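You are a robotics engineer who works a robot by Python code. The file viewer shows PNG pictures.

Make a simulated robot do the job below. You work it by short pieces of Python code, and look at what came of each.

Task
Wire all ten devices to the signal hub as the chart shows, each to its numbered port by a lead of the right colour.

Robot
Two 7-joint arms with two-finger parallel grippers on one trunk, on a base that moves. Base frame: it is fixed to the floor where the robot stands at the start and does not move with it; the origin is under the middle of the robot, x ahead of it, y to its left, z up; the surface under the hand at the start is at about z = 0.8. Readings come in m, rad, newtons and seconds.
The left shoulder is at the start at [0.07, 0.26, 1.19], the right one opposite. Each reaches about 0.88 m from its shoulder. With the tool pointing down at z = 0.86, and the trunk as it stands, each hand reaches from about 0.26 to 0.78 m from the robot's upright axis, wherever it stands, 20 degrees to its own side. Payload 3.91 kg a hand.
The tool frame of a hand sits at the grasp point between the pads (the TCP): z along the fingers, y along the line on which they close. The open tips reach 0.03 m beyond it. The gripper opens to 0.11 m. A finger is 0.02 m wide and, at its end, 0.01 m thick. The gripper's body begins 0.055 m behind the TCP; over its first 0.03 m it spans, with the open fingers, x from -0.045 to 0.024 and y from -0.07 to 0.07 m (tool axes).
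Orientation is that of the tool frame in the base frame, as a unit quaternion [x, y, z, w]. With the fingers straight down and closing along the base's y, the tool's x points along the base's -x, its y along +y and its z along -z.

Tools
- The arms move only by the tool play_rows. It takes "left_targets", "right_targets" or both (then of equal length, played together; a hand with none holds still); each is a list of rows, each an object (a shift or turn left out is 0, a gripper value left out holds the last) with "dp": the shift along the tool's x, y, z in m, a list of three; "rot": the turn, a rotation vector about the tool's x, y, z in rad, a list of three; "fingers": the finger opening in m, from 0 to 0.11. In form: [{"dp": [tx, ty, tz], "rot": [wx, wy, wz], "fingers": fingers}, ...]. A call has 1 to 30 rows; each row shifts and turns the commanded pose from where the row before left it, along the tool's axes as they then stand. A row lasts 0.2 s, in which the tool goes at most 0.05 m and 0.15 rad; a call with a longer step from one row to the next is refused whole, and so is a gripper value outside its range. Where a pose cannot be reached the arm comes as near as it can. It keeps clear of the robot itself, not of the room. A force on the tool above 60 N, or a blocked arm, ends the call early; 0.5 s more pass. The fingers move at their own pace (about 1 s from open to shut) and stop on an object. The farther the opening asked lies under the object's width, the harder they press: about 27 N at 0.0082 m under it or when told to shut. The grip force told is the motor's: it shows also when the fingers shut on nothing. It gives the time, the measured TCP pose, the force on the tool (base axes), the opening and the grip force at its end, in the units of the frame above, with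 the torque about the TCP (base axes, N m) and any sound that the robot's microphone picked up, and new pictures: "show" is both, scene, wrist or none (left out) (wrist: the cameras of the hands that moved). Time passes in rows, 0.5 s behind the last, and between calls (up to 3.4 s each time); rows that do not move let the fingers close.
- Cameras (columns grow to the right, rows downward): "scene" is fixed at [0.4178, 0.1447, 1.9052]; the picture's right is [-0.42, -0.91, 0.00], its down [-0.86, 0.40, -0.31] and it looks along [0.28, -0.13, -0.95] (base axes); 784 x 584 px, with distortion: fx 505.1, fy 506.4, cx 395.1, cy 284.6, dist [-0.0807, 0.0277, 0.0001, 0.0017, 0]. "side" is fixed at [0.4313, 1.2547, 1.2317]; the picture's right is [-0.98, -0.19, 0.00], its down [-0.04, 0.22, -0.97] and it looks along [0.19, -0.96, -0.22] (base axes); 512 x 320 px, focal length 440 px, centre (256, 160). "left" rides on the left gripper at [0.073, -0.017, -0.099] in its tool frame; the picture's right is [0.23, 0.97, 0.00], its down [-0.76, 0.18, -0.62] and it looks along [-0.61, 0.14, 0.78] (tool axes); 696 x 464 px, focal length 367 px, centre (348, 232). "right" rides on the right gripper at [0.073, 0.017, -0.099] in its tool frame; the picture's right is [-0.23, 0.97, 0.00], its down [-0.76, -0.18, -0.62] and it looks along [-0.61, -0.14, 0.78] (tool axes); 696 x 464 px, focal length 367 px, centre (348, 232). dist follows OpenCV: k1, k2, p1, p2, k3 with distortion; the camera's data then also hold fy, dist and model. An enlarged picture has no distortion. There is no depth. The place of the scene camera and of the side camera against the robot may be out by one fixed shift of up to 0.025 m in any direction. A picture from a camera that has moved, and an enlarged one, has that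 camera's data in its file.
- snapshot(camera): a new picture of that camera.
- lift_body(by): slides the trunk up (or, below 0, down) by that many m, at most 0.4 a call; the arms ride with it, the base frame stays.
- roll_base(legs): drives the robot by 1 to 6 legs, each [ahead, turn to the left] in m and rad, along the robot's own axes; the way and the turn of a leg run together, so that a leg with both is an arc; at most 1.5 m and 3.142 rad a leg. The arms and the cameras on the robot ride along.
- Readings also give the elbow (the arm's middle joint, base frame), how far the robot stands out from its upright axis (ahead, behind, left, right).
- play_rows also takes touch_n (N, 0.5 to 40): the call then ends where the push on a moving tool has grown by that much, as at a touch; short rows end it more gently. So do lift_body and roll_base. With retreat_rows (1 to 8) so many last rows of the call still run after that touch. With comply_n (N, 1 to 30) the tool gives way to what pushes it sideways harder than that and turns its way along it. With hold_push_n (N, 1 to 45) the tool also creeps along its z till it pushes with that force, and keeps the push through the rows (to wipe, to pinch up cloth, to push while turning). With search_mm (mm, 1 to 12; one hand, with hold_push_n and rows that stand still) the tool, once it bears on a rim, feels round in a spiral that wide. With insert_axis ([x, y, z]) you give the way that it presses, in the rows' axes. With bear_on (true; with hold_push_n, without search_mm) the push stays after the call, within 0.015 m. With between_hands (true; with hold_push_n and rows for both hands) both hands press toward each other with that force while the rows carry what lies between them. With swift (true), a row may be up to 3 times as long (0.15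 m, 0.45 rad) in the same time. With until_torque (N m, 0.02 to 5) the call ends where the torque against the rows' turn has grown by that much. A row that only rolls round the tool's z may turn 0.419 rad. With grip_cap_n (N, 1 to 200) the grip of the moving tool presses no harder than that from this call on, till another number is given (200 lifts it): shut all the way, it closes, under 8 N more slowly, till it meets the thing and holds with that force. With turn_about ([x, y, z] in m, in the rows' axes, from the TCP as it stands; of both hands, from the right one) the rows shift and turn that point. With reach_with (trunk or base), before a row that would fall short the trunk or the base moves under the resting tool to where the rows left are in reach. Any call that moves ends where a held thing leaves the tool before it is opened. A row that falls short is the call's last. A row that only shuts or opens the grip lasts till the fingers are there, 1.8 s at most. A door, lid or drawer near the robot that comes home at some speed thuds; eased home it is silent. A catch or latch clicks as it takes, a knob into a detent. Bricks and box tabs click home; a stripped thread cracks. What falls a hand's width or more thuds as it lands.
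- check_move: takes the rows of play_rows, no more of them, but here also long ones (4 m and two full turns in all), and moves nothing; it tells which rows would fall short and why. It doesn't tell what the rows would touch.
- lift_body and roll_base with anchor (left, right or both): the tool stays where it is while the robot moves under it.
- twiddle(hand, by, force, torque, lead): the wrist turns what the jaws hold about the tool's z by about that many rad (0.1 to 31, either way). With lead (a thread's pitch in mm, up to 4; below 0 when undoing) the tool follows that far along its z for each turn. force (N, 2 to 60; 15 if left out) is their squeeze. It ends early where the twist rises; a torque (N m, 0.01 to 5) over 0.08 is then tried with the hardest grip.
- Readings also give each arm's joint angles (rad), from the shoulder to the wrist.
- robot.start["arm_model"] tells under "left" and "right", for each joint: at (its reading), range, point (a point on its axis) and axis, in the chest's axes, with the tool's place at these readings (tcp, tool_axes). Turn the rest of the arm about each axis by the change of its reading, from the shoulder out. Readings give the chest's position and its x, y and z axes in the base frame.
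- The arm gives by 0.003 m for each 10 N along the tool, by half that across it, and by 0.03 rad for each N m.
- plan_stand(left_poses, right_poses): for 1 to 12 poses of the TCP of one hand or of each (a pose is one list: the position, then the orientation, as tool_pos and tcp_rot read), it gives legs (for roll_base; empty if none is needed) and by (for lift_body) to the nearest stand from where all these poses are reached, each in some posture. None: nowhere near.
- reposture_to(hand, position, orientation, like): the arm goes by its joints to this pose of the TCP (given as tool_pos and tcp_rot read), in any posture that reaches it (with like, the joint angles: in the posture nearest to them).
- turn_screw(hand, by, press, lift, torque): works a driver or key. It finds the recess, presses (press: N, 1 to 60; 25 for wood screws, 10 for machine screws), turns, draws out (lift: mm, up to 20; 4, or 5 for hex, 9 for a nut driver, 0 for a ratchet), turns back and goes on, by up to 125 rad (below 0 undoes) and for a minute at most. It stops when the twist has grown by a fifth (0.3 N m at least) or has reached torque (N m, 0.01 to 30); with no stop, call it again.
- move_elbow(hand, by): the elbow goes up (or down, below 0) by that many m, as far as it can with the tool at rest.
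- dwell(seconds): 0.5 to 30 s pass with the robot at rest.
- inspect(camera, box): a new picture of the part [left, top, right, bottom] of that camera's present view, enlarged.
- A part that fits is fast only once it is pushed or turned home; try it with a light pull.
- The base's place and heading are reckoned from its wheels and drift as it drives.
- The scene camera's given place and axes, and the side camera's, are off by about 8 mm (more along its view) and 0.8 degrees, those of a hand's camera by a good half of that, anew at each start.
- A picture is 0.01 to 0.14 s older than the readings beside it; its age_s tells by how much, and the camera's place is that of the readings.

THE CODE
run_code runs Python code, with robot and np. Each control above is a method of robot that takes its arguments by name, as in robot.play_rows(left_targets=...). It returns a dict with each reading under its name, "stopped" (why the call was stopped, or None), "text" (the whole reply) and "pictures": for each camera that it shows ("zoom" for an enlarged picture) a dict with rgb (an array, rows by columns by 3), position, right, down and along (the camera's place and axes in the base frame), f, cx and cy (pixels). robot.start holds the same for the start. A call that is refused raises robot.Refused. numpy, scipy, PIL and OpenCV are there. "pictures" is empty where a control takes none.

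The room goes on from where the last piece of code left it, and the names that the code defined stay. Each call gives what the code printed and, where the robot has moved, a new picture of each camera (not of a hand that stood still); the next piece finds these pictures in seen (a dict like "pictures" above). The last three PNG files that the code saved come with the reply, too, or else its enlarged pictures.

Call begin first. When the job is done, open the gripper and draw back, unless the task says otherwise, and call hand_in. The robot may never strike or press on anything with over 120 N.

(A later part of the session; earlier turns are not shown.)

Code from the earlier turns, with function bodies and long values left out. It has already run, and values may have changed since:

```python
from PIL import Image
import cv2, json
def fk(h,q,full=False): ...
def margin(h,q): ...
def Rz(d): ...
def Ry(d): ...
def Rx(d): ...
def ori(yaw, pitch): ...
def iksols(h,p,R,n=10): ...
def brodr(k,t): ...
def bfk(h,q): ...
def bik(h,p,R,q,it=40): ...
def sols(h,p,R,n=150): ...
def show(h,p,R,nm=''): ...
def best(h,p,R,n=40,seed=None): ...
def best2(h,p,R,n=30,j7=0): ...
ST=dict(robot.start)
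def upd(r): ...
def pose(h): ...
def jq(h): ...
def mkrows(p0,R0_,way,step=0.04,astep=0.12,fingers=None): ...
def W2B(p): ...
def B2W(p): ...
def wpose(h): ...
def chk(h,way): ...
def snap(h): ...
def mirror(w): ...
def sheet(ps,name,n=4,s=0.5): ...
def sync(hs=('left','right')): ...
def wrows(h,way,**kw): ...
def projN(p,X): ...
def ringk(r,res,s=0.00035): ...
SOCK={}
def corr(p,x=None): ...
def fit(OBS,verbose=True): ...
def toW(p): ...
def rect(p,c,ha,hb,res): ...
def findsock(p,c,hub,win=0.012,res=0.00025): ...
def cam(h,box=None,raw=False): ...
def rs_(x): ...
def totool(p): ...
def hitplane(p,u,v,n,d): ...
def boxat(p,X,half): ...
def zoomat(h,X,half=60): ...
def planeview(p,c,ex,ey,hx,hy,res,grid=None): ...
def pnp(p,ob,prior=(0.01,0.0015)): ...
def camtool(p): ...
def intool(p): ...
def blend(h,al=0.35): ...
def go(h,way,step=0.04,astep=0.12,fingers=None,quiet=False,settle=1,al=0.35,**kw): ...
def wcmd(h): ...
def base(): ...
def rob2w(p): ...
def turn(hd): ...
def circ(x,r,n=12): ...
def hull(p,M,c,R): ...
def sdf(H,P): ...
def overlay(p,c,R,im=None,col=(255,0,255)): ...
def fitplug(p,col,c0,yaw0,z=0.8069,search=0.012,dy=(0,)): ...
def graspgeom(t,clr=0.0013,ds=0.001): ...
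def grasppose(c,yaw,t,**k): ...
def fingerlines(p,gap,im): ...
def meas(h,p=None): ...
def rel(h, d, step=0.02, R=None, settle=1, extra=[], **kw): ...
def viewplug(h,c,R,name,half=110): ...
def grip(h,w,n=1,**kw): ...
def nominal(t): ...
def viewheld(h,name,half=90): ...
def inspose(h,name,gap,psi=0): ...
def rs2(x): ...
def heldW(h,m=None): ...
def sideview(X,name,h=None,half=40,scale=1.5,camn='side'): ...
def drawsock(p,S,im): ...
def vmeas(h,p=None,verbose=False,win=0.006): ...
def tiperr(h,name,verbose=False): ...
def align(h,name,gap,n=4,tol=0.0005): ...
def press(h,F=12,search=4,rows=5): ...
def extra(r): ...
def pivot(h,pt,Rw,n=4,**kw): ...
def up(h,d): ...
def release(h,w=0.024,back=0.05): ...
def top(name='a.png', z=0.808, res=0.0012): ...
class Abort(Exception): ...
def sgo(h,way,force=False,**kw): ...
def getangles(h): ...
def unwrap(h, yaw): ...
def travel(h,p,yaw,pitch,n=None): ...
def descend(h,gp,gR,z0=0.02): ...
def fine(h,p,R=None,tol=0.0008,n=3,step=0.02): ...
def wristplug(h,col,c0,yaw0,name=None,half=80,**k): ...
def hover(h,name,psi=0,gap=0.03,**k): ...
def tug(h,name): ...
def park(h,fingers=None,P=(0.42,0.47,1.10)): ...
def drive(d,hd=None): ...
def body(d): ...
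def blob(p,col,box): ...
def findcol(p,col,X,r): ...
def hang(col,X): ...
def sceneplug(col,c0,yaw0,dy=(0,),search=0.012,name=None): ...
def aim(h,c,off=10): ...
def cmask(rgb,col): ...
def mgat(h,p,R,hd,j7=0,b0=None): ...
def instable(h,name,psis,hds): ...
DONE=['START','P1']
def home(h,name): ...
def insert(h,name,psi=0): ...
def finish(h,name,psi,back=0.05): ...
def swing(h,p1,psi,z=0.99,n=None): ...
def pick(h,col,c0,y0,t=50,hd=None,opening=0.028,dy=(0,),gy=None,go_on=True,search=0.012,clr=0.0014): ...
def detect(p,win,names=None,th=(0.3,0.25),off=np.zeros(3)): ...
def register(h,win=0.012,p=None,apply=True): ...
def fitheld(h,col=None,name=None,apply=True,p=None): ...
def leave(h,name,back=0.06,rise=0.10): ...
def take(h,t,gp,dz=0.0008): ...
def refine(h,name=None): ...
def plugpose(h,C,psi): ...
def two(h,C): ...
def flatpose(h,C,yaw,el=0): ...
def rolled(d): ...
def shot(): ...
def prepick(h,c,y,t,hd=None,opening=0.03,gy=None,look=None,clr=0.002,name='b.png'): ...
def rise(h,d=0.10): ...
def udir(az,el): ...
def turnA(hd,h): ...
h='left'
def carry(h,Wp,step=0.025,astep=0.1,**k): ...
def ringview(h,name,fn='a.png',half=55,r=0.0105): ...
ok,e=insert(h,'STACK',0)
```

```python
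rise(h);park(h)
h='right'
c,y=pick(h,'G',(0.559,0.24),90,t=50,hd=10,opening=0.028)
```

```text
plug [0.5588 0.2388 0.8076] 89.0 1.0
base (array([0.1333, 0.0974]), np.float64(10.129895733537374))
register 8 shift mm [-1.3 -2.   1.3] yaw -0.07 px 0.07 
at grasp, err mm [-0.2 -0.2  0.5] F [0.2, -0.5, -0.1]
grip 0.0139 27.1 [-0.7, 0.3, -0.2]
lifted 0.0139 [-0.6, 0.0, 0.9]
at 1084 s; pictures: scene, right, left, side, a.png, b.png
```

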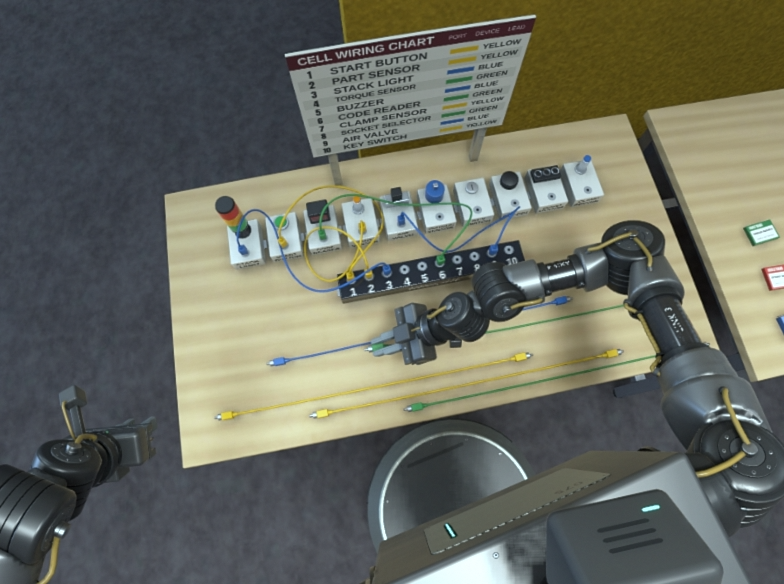

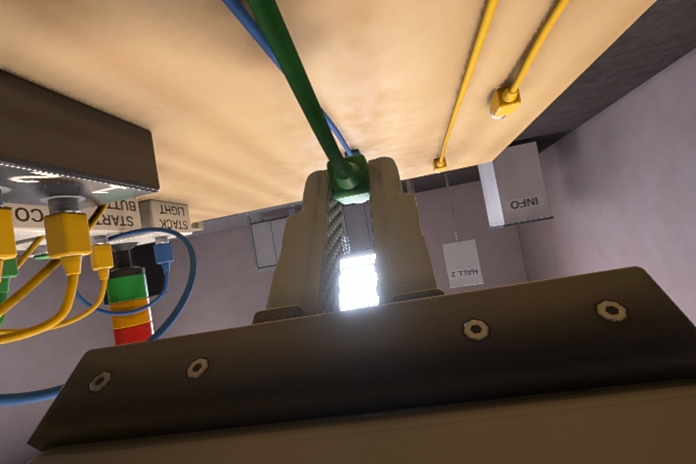

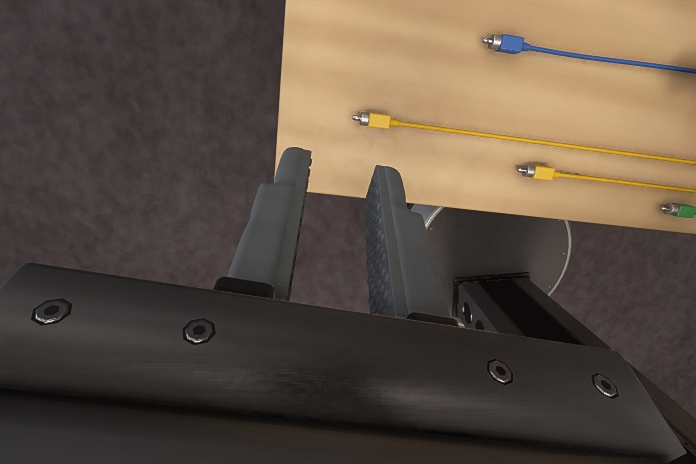

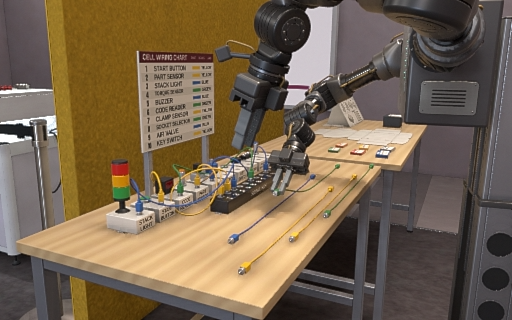

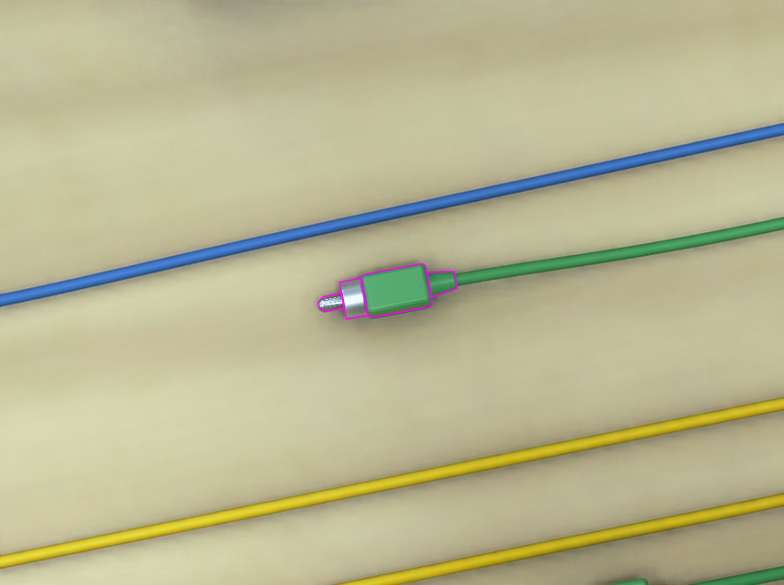

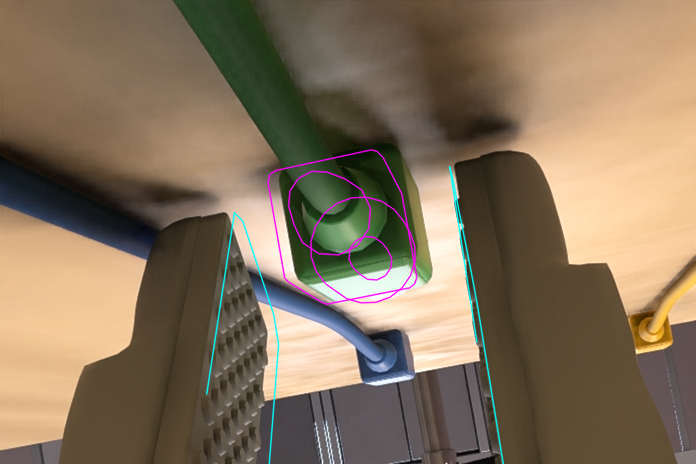

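```python
swing(h,[0.655,0.15],10,z=0.945)
register(h,win=0.012)
refine(h,'a.png')
hover(h,'P4',10,0.012)
sideview(heldW(h)[0],'b.png',h,half=30);
print(tiperr(h,'P4',True))
```

```text
swung [0.6558 0.1493 0.9443] [-0.1, -0.2, -1.4]
register ['P4', 'P7', 'P8'] shift mm [0.1 1.2 0.5] yaw -0.10 px 0.06 
held fit dy -0.71 dz -0.03 pitch -3.1 scores 0.37 0.32 
vmeas ['P5', 'P7'] [-0.  -0.5 -0.2] [-0.    0.    0.15]
(array([ 0.0017, -0.001 ,  0.0108]), array([-0.0011,  0.0003, -1.    ]))
at 1092 s; pictures: scene, right, side, a.png, b.png
```

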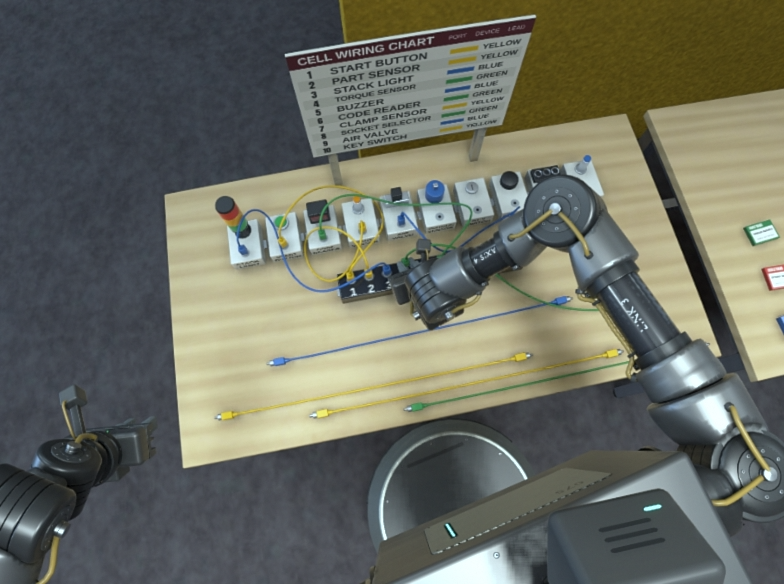

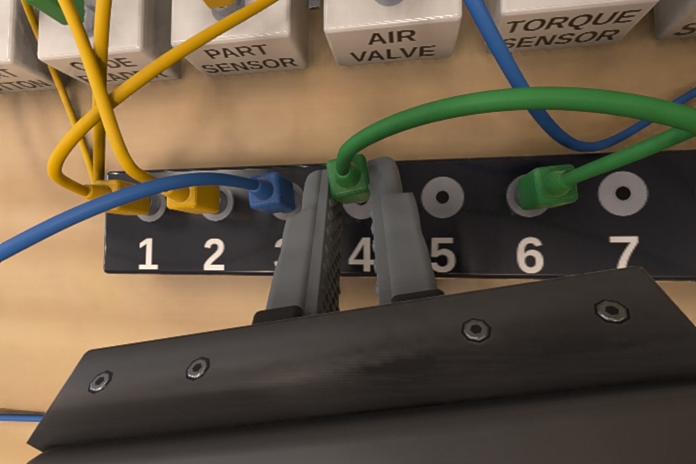

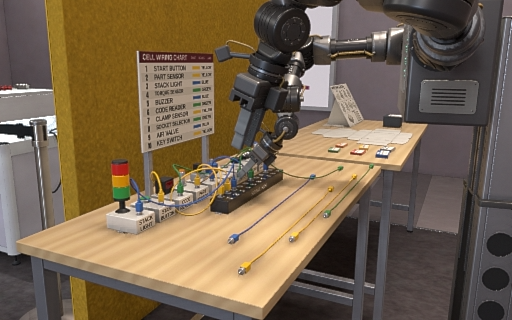

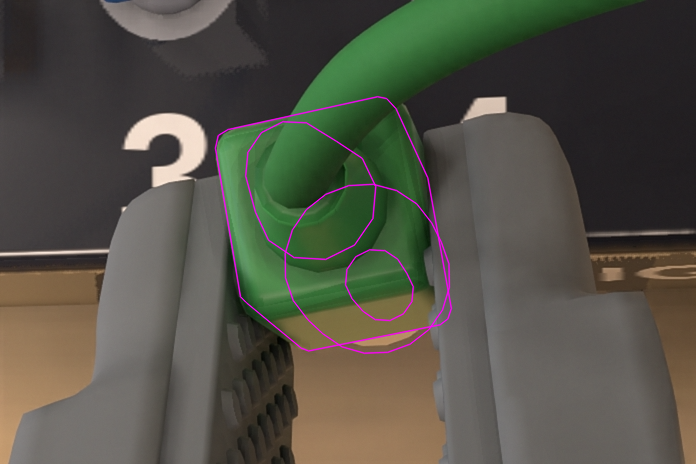

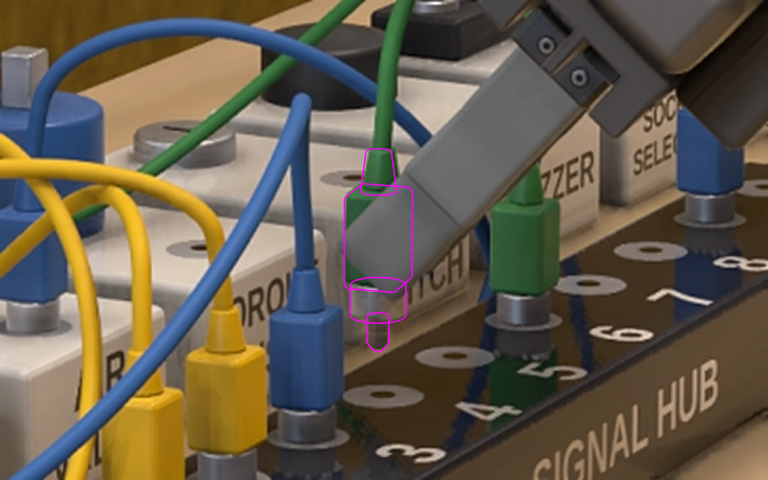

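```python
finish(h,'P4',10)
park(h);top();print(DONE)
```

```text
vmeas ['P5', 'P7'] [ 2.2  0.4 -0.6] [ 0.   -0.    0.13]
tip-sock mm [-0.14 -0.04  3.86] axis [-0.001  0.    -1.   ]
pre-push [-0.5  0.  -4.9] [ 0.008  0.    -1.   ] [-0.2, -1.4, 8.2] 
push 16 [ -0.3   0.1 -10.1] [ 0.012 -0.    -1.   ] [-1.0, -0.8, 14.9] heard: snap
tug [0.95, 2.12, -3.11] tip [ -0.3   0.1 -10.3] 
released 0.0237 [0.5, -1.2, -0.6] 
clear [-0.1, 0.6, 0.0] 
['START', 'P1', 'P9', 'AIR', 'PART', 'P2', 'CODE', 'P6', 'P3', 'STACK', 'P4']
at 1112 s; pictures: scene, right, side, a.png
```

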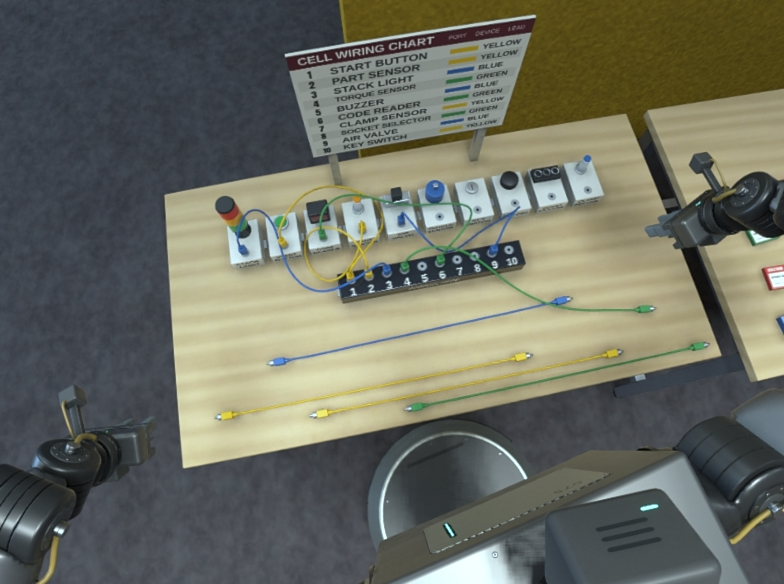

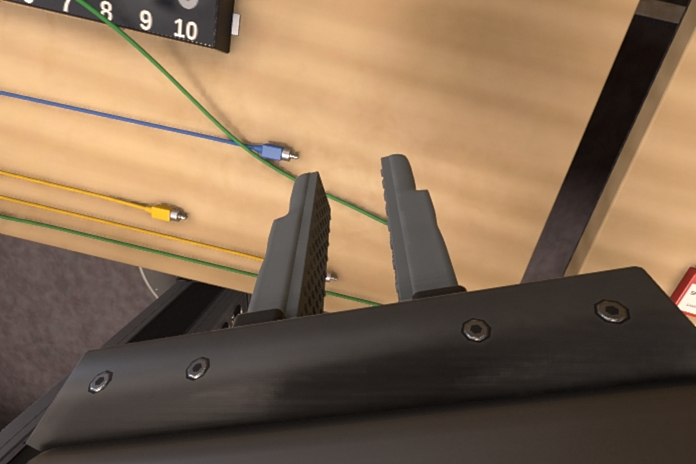

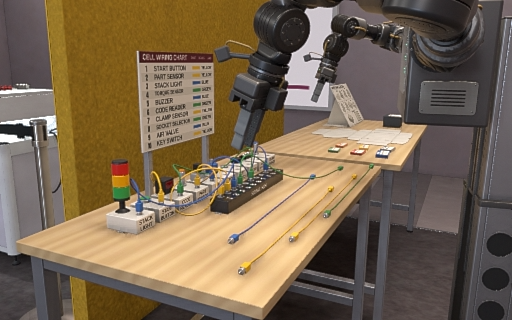

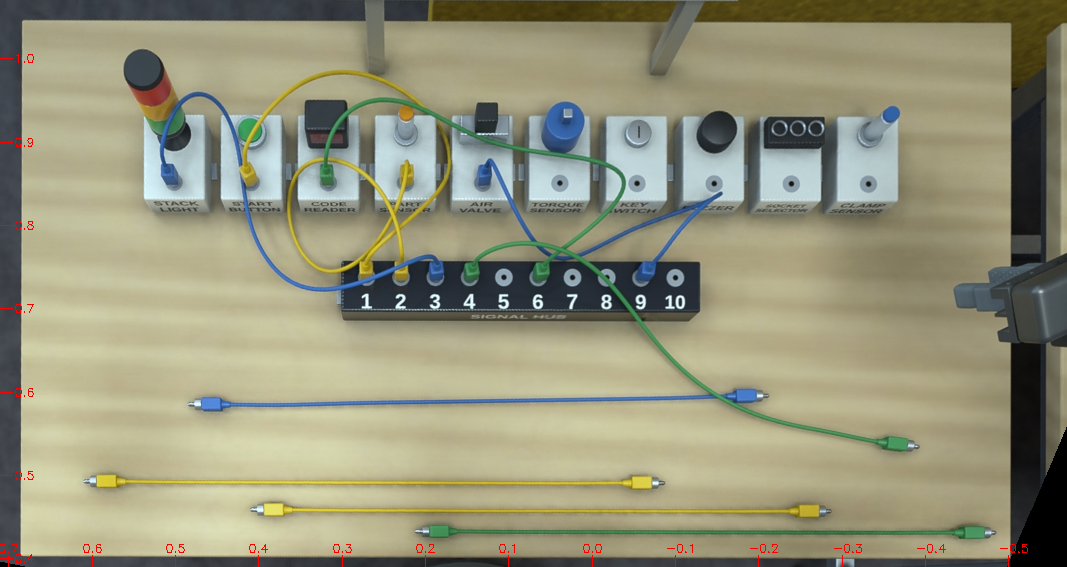

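```python
h='left'
c,y=pick(h,'G',(0.538,-0.363),-100,t=52,hd=-42,opening=0.028,dy=(-6,0,6))
Wp=[((0.535,-0.32,0.98),255,-5),((0.52,-0.17,1.02),238,-15)]
carry(h,Wp)
turnA(-8,h)
```

```text
plug [ 0.5376 -0.3641  0.8076] -97.6 1.0
base (array([0.1357, 0.1001]), np.float64(-40.745575558667525))
register 6 shift mm [-2.3 -7.7 -1.2] yaw -0.92 px 0.04 
at grasp, err mm [0.  0.2 0.3] F [-0.4, -1.2, 1.1]
grip 0.0137 27.0 [0.4, -0.5, -0.3]
lifted 0.0137 [-0.3, -0.1, 0.0]
carried [ 0.52  -0.17   1.017] [0.9, -0.2, -0.6] mg 0.40
base (array([0.1335, 0.0969]), np.float64(-9.297253024882231)) None [ 0.5198 -0.1715  1.0395]
at 1137 s; pictures: scene, right, left, side, a.png, b.png
```

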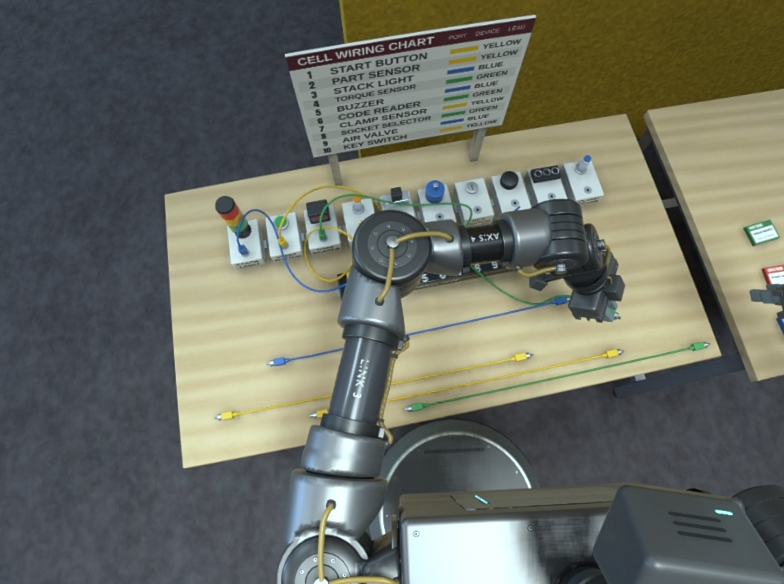

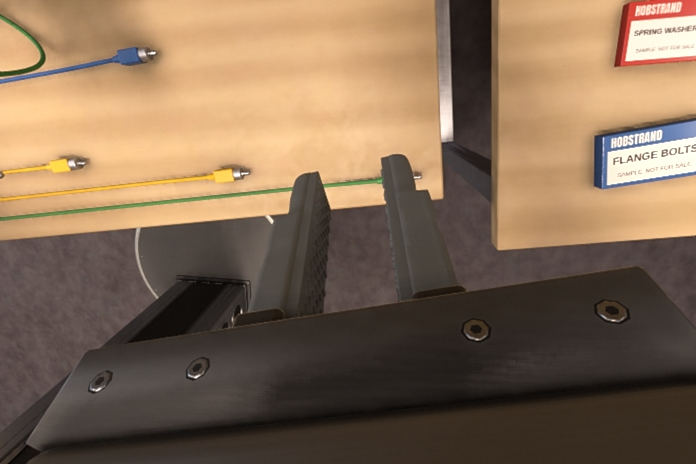

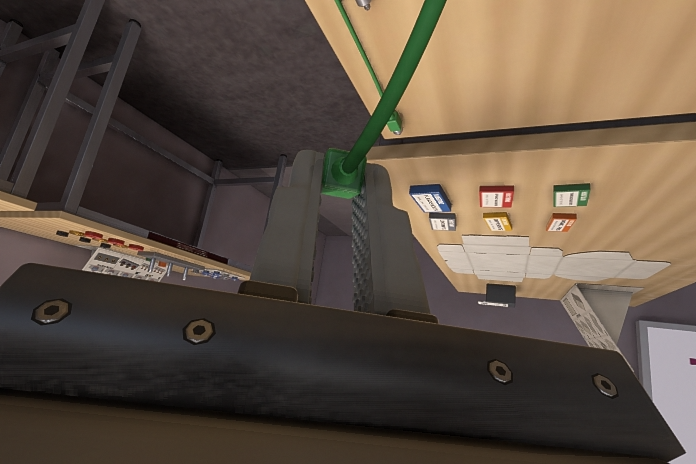

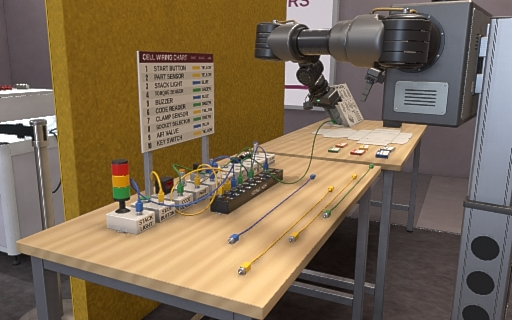

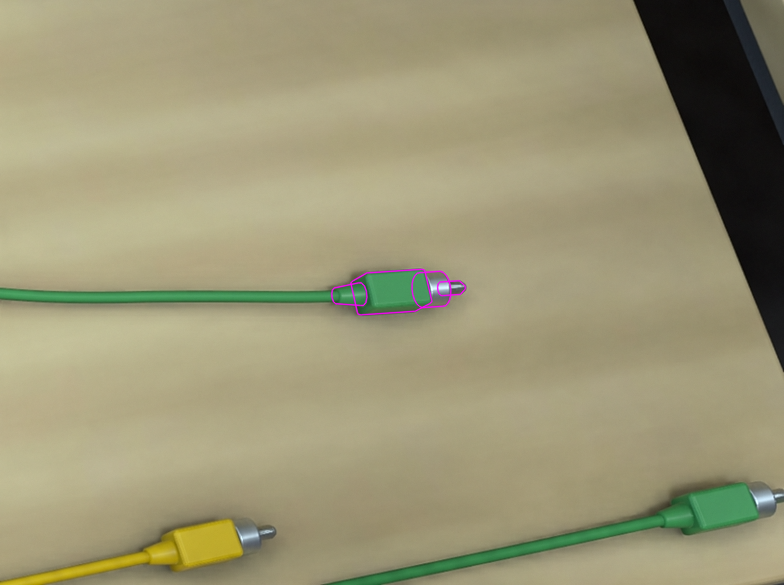

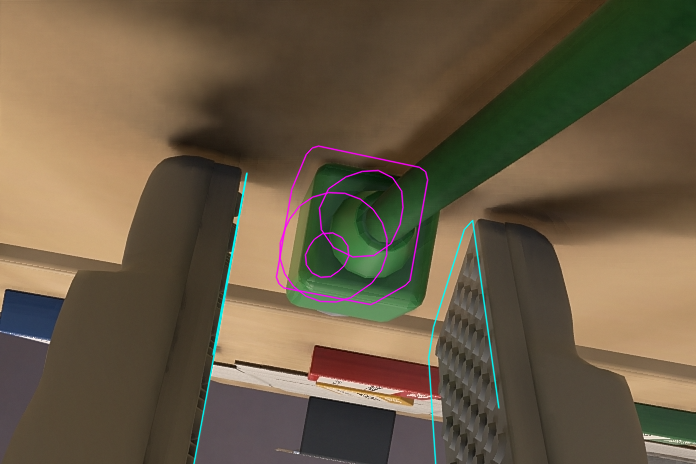

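```python
Wp=[((0.52,0.02,1.02),210,-25),((0.55,0.18,1.02),190,-30),((0.58,0.33,1.02),178,-38)]
carry(h,Wp)
turnA(8,h)
Wp=[((0.64,0.48,1.02),175,-50),((0.71,0.55,1.02),185,-65)]
carry(h,Wp)
top()
instable(h,'TORQUE',[-30,-15,0,15],[-25,-15,-5,8])
```

```text
carried [0.58  0.329 1.02 ] [0.0, 0.1, -0.6] mg 0.17
base (array([0.1415, 0.0978]), np.float64(7.318523033911645)) None [0.584  0.3248 1.0491]
carried [0.714 0.552 1.019] [-0.6, 0.2, -1.0] mg 0.39
TORQUE hd [-25, -15, -5, 8]
 psi -30 [0.77, 0.77, 0.59, 0.23]
 psi -15 [0.59, 0.63, 0.51, 0.17]
 psi 0 [0.39, 0.46, 0.4, 0.05]
 psi 15 [0.29, 0.43, 0.27, -1.0]
at 1149 s; pictures: scene, right, left, side, a.png
```

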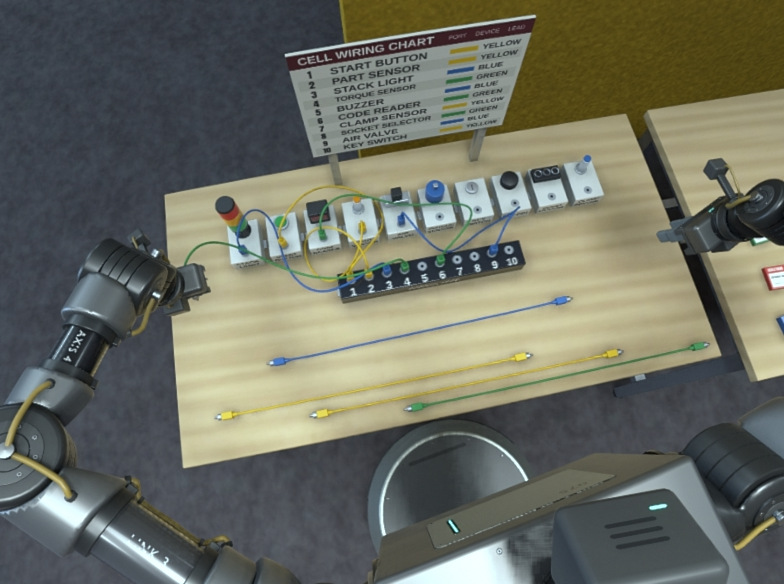

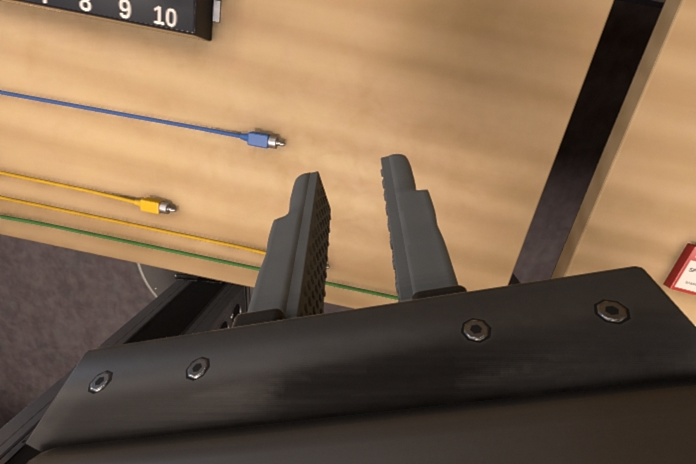

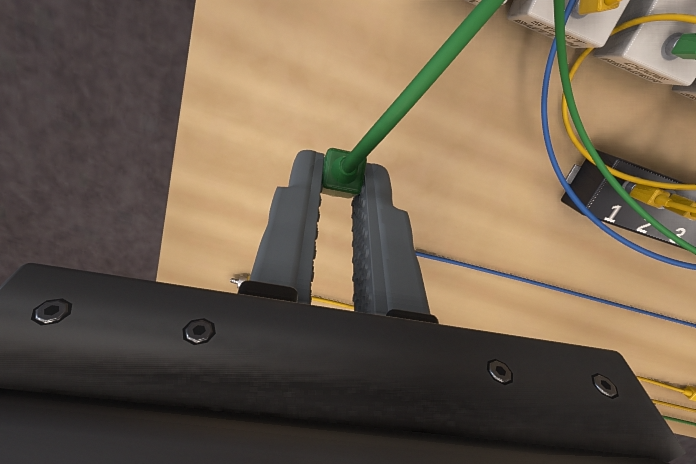

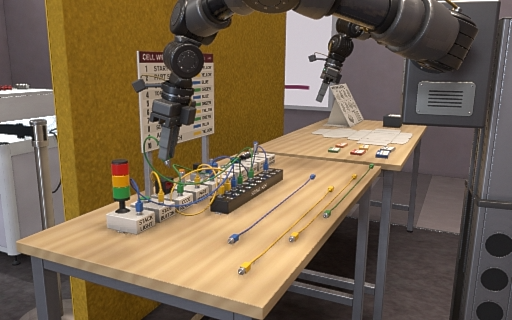

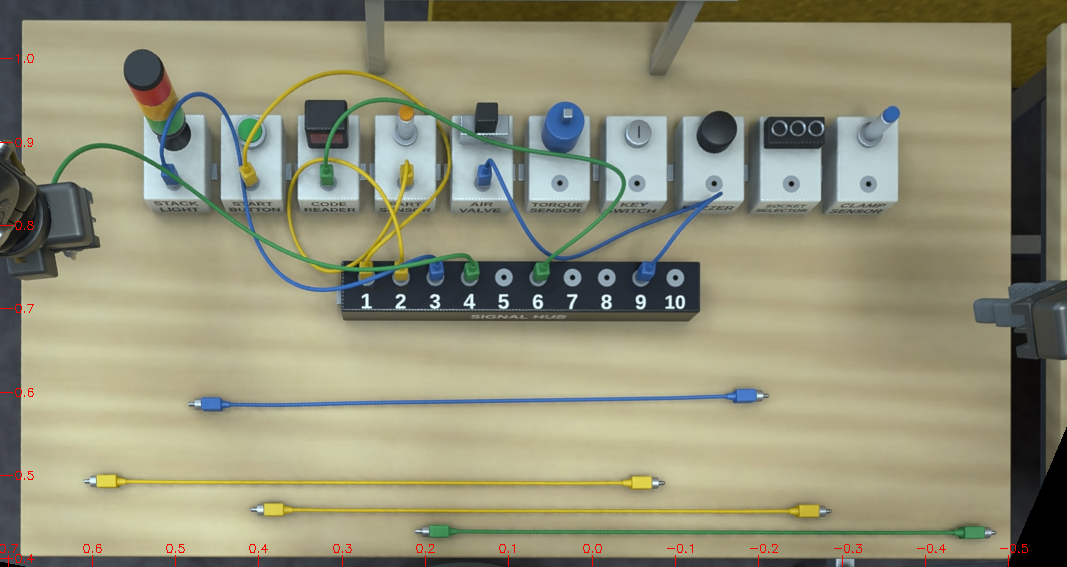

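```python
Wp=[((0.745,0.42,1.03),195,-66),((0.765,0.28,1.03),195,-70)]
carry(h,Wp)
turnA(-10,h)
sgo(h,[plugpose(h,(0.785,0.12,1.02),-5)],step=0.02,astep=0.08)
register(h,win=0.016)
refine(h,'a.png')
sideview(np.array([0.78,0.15,0.94]),'b.png',h,half=70);
```

```text
carried [0.766 0.279 1.029] [0.2, -0.3, 0.4] mg 0.28
base (array([0.1354, 0.0989]), np.float64(-9.698323481473807)) None [0.7534 0.2824 1.0523]
register 6 shift mm [-1.6  5.5  0.4] yaw 0.63 px 0.06 
held fit dy 0.30 dz 0.09 pitch -1.8 scores 0.57 0.74
at 1159 s; pictures: scene, right, left, side, a.png, b.png
```

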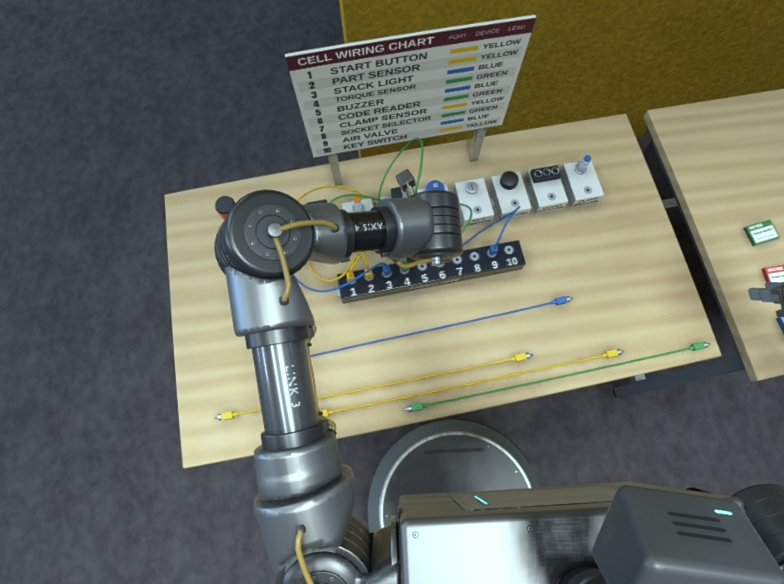

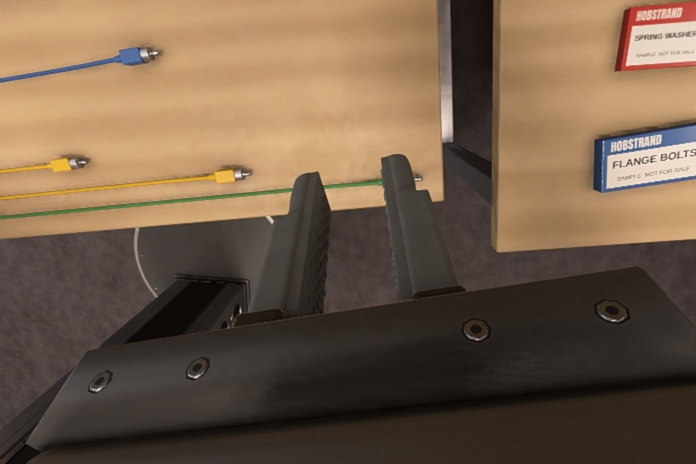

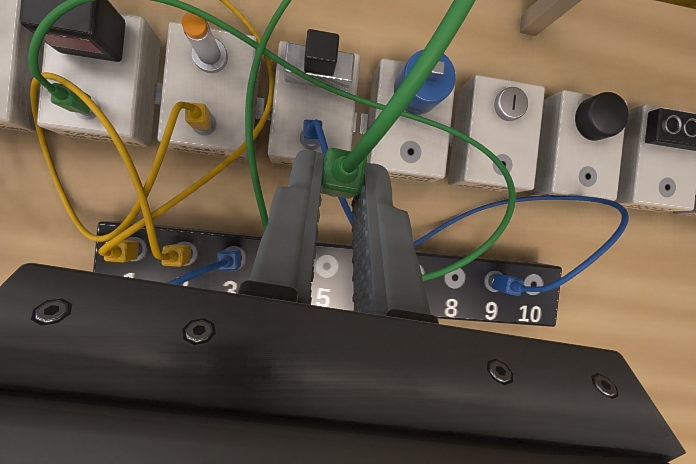

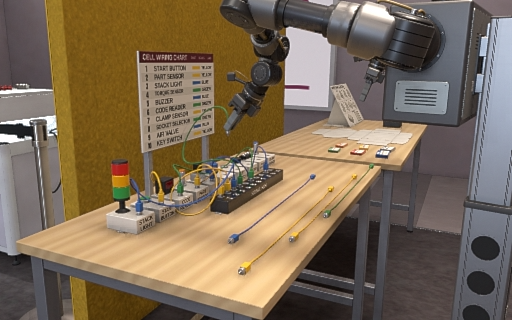

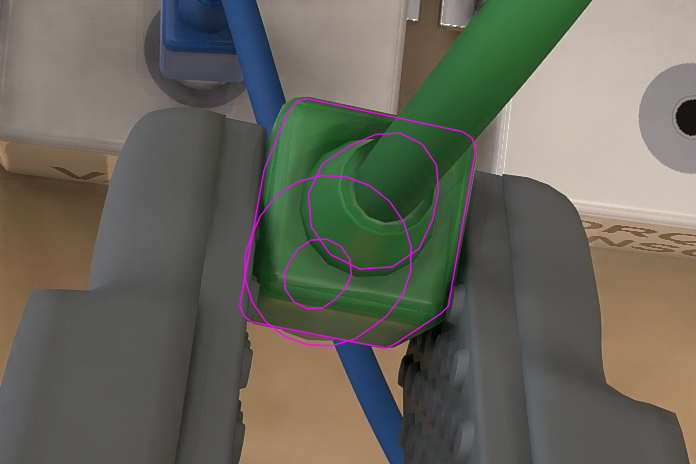

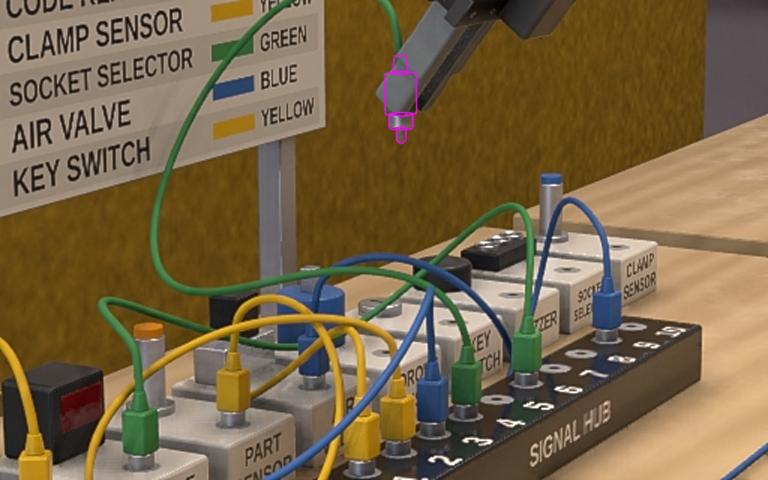

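```python
hover(h,'TORQUE',-5,0.085)
ip,iR=inspose(h,'TORQUE',0.03,-5)
r=go(h,[(ip,iR)],step=0.008,touch_n=4);print(r['stopped'])
sideview(np.array([0.78,0.05,0.91]),'b.png',h,half=50);
```

```text
left at [0.8174 0.0482 0.9165] err mm [ 1.   1.9 -0.9] deg 0.0 mg 0.40 F [-0.2, 0.1, -0.7] gap 0.0137
None
at 1164 s; pictures: scene, left, side, b.png
```

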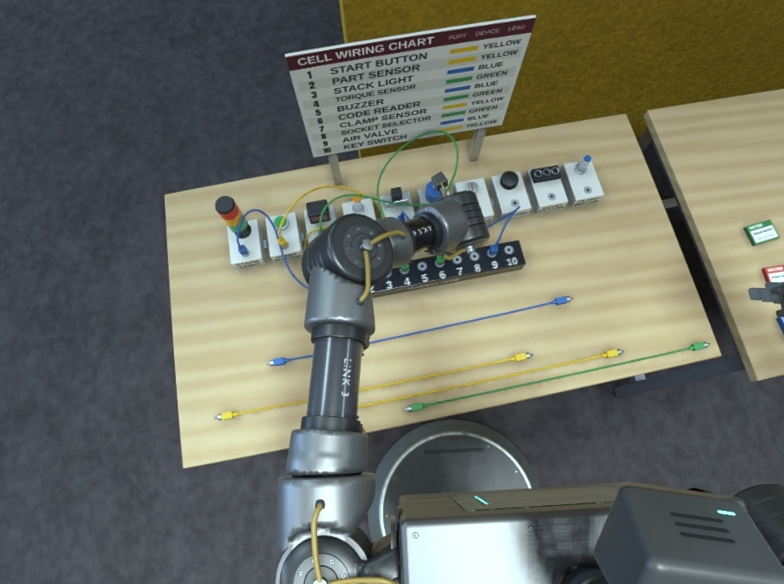

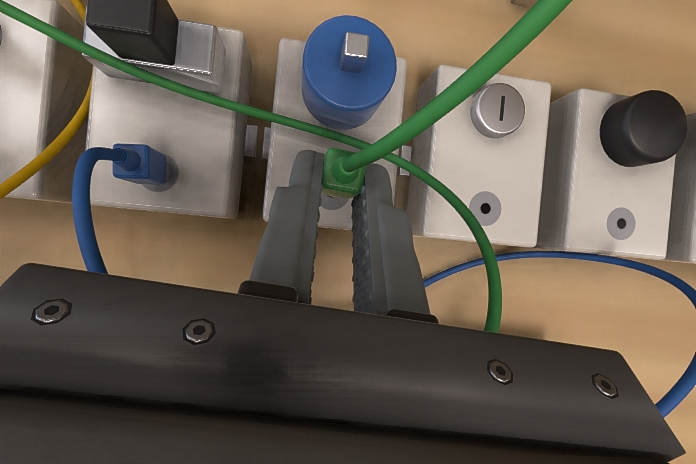

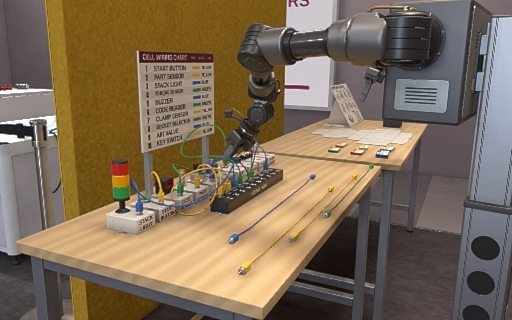

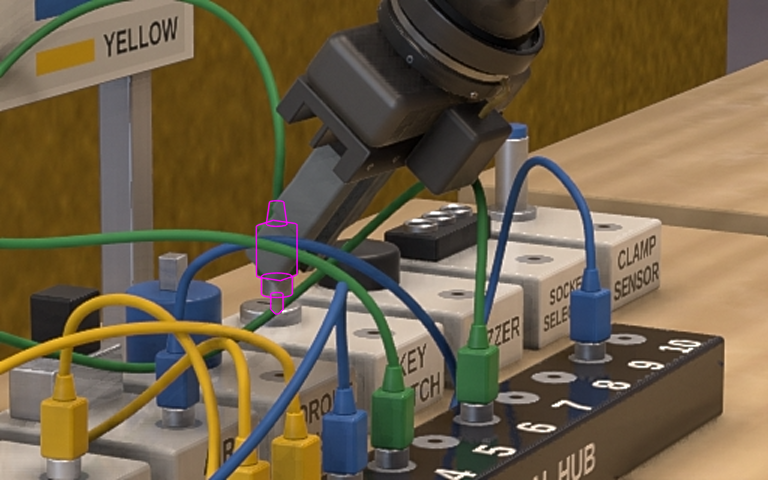

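```python
ok,e=insert(h,'TORQUE',-5)
assert ok
sideview(np.array([0.78,0.05,0.91]),'a.png',h,half=50);
leave(h,'TORQUE',back=0.06,rise=0)
sideview(np.array([0.78,0.05,0.91]),'b.png',half=50);
```

```text
vmeas ['KEY', 'BUZZER'] [-0.3  1.1  0.2] [-0.  0. -0.]
tip-sock mm [ 0.3  -0.24  4.32] axis [ 0.    -0.001 -1.   ]
pre-push [ 0.  -0.1 -4.2] [ 0.01  -0.001 -1.   ] [-0.3, 0.3, 9.3] 
push 16 [ 0.2 -0.5 -9.8] [ 0.016 -0.004 -1.   ] [-0.7, 0.9, 14.7] heard: snap
tug [-0.67, 2.43, -5.34] tip [ 0.  -0.4 -9.7] 
released 0.024 [-0.9, 0.0, 0.2]
at 1177 s; pictures: scene, left, side, a.png, b.png
```

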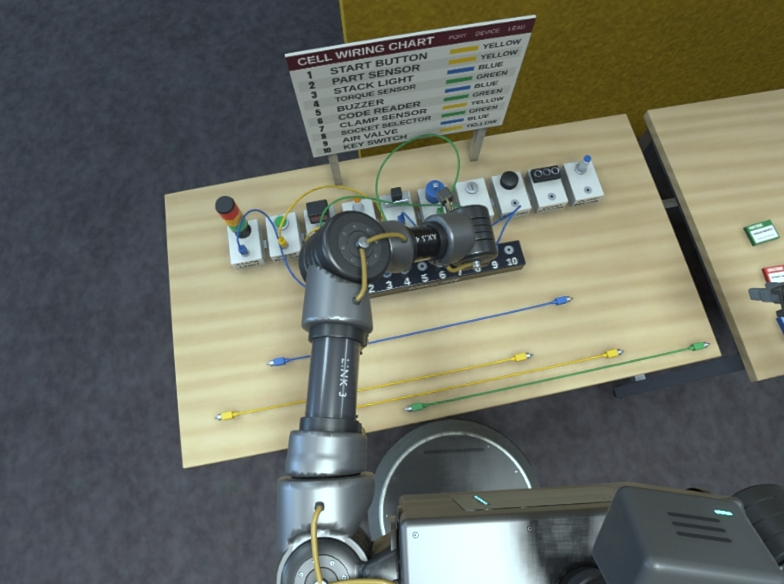

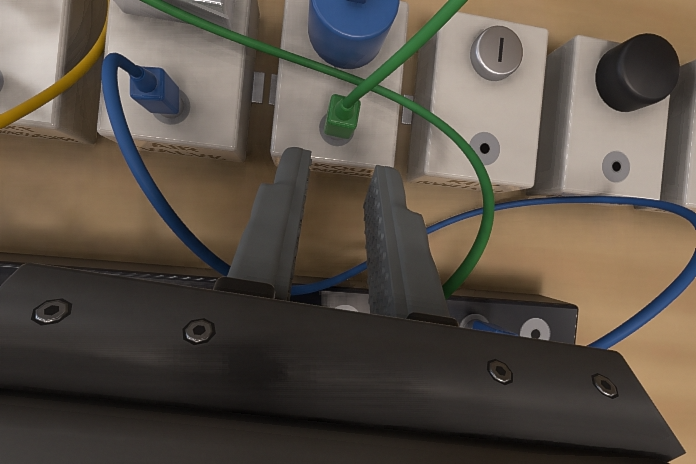

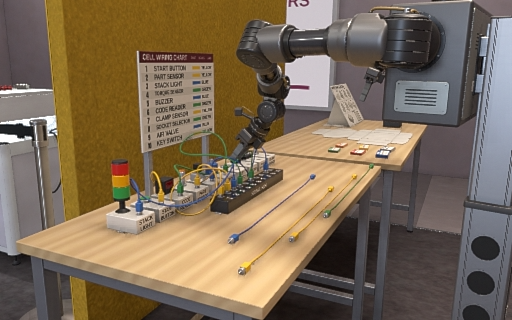

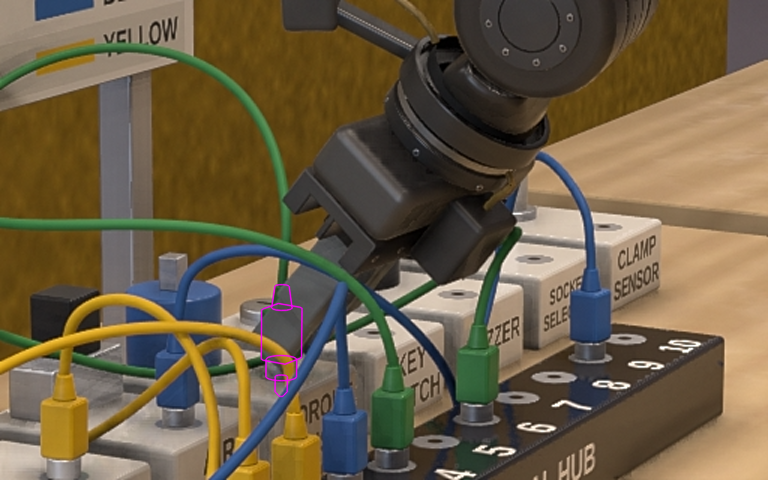

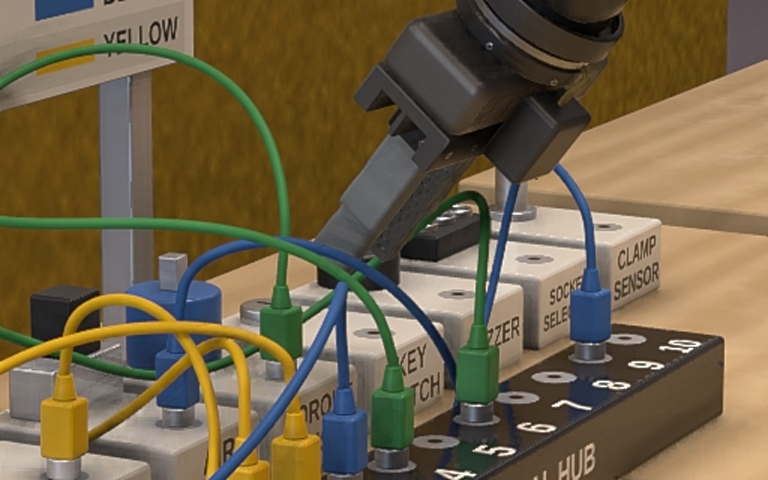

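```python
rise(h,0.11);park(h);top();print(DONE)
```

```text
['START', 'P1', 'P9', 'AIR', 'PART', 'P2', 'CODE', 'P6', 'P3', 'STACK', 'P4', 'TORQUE']
at 1184 s; pictures: scene, left, side, a.png
```

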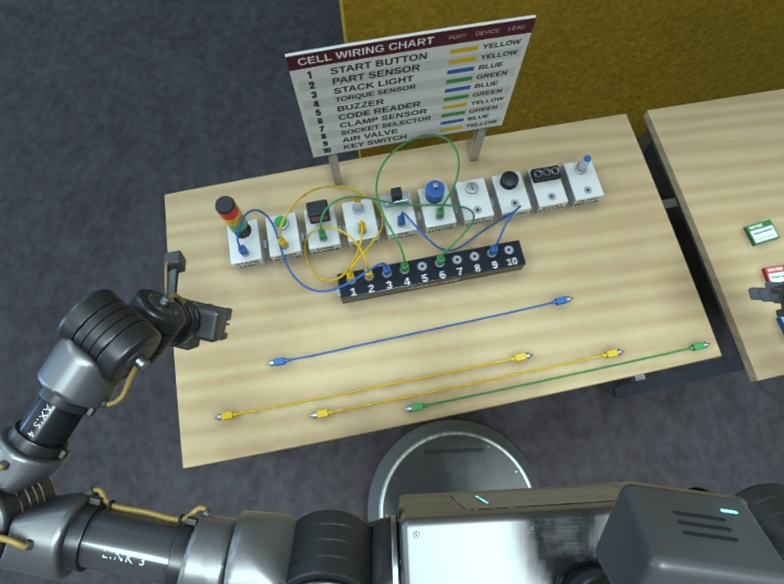

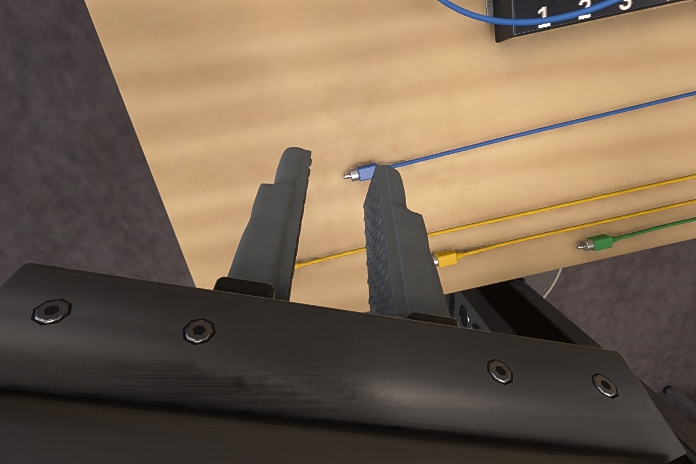

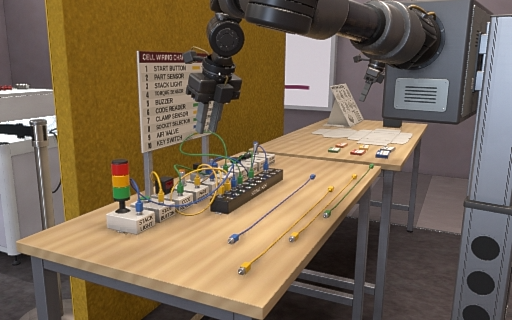

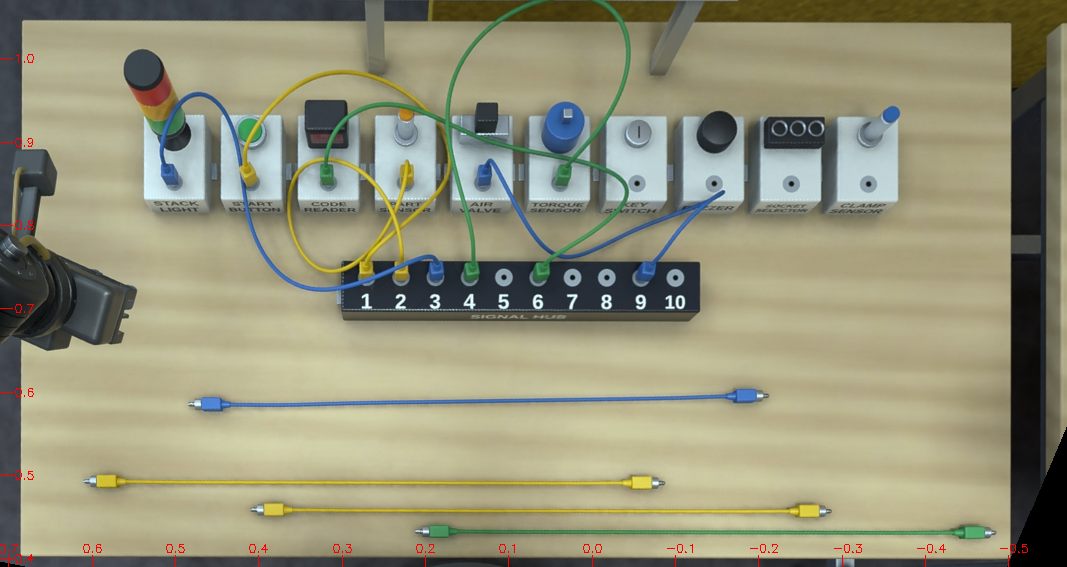

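```python
h='right'
c,y=pick(h,'B',(0.586,0.457),90,t=50,hd=28,opening=0.028)
carry(h,[((0.59,0.42,0.93),105,-15),((0.61,0.30,0.95),140,-45)])
turnA(6,h)
```

```text
plug [0.5853 0.4558 0.8076] 89.1 0.98
base (array([0.1345, 0.0969]), np.float64(27.82649466958024))
register ['P5', 'P7'] shift mm [-0.4  6.2 -0.4] yaw 0.42 px 0.03 
at grasp, err mm [ 0.2 -0.6  0.3] F [0.2, -0.9, 0.6]
grip 0.0138 26.8 [-0.1, -0.5, -0.3]
lifted 0.0138 [-0.4, -0.1, 0.0]
carried [0.612 0.299 0.948] [0.0, 0.2, 0.2] mg 0.27
base (array([0.1325, 0.1028]), np.float64(8.995116526405283)) None [0.61   0.3027 0.9752]
at 1208 s; pictures: scene, right, left, side, a.png, b.png
```

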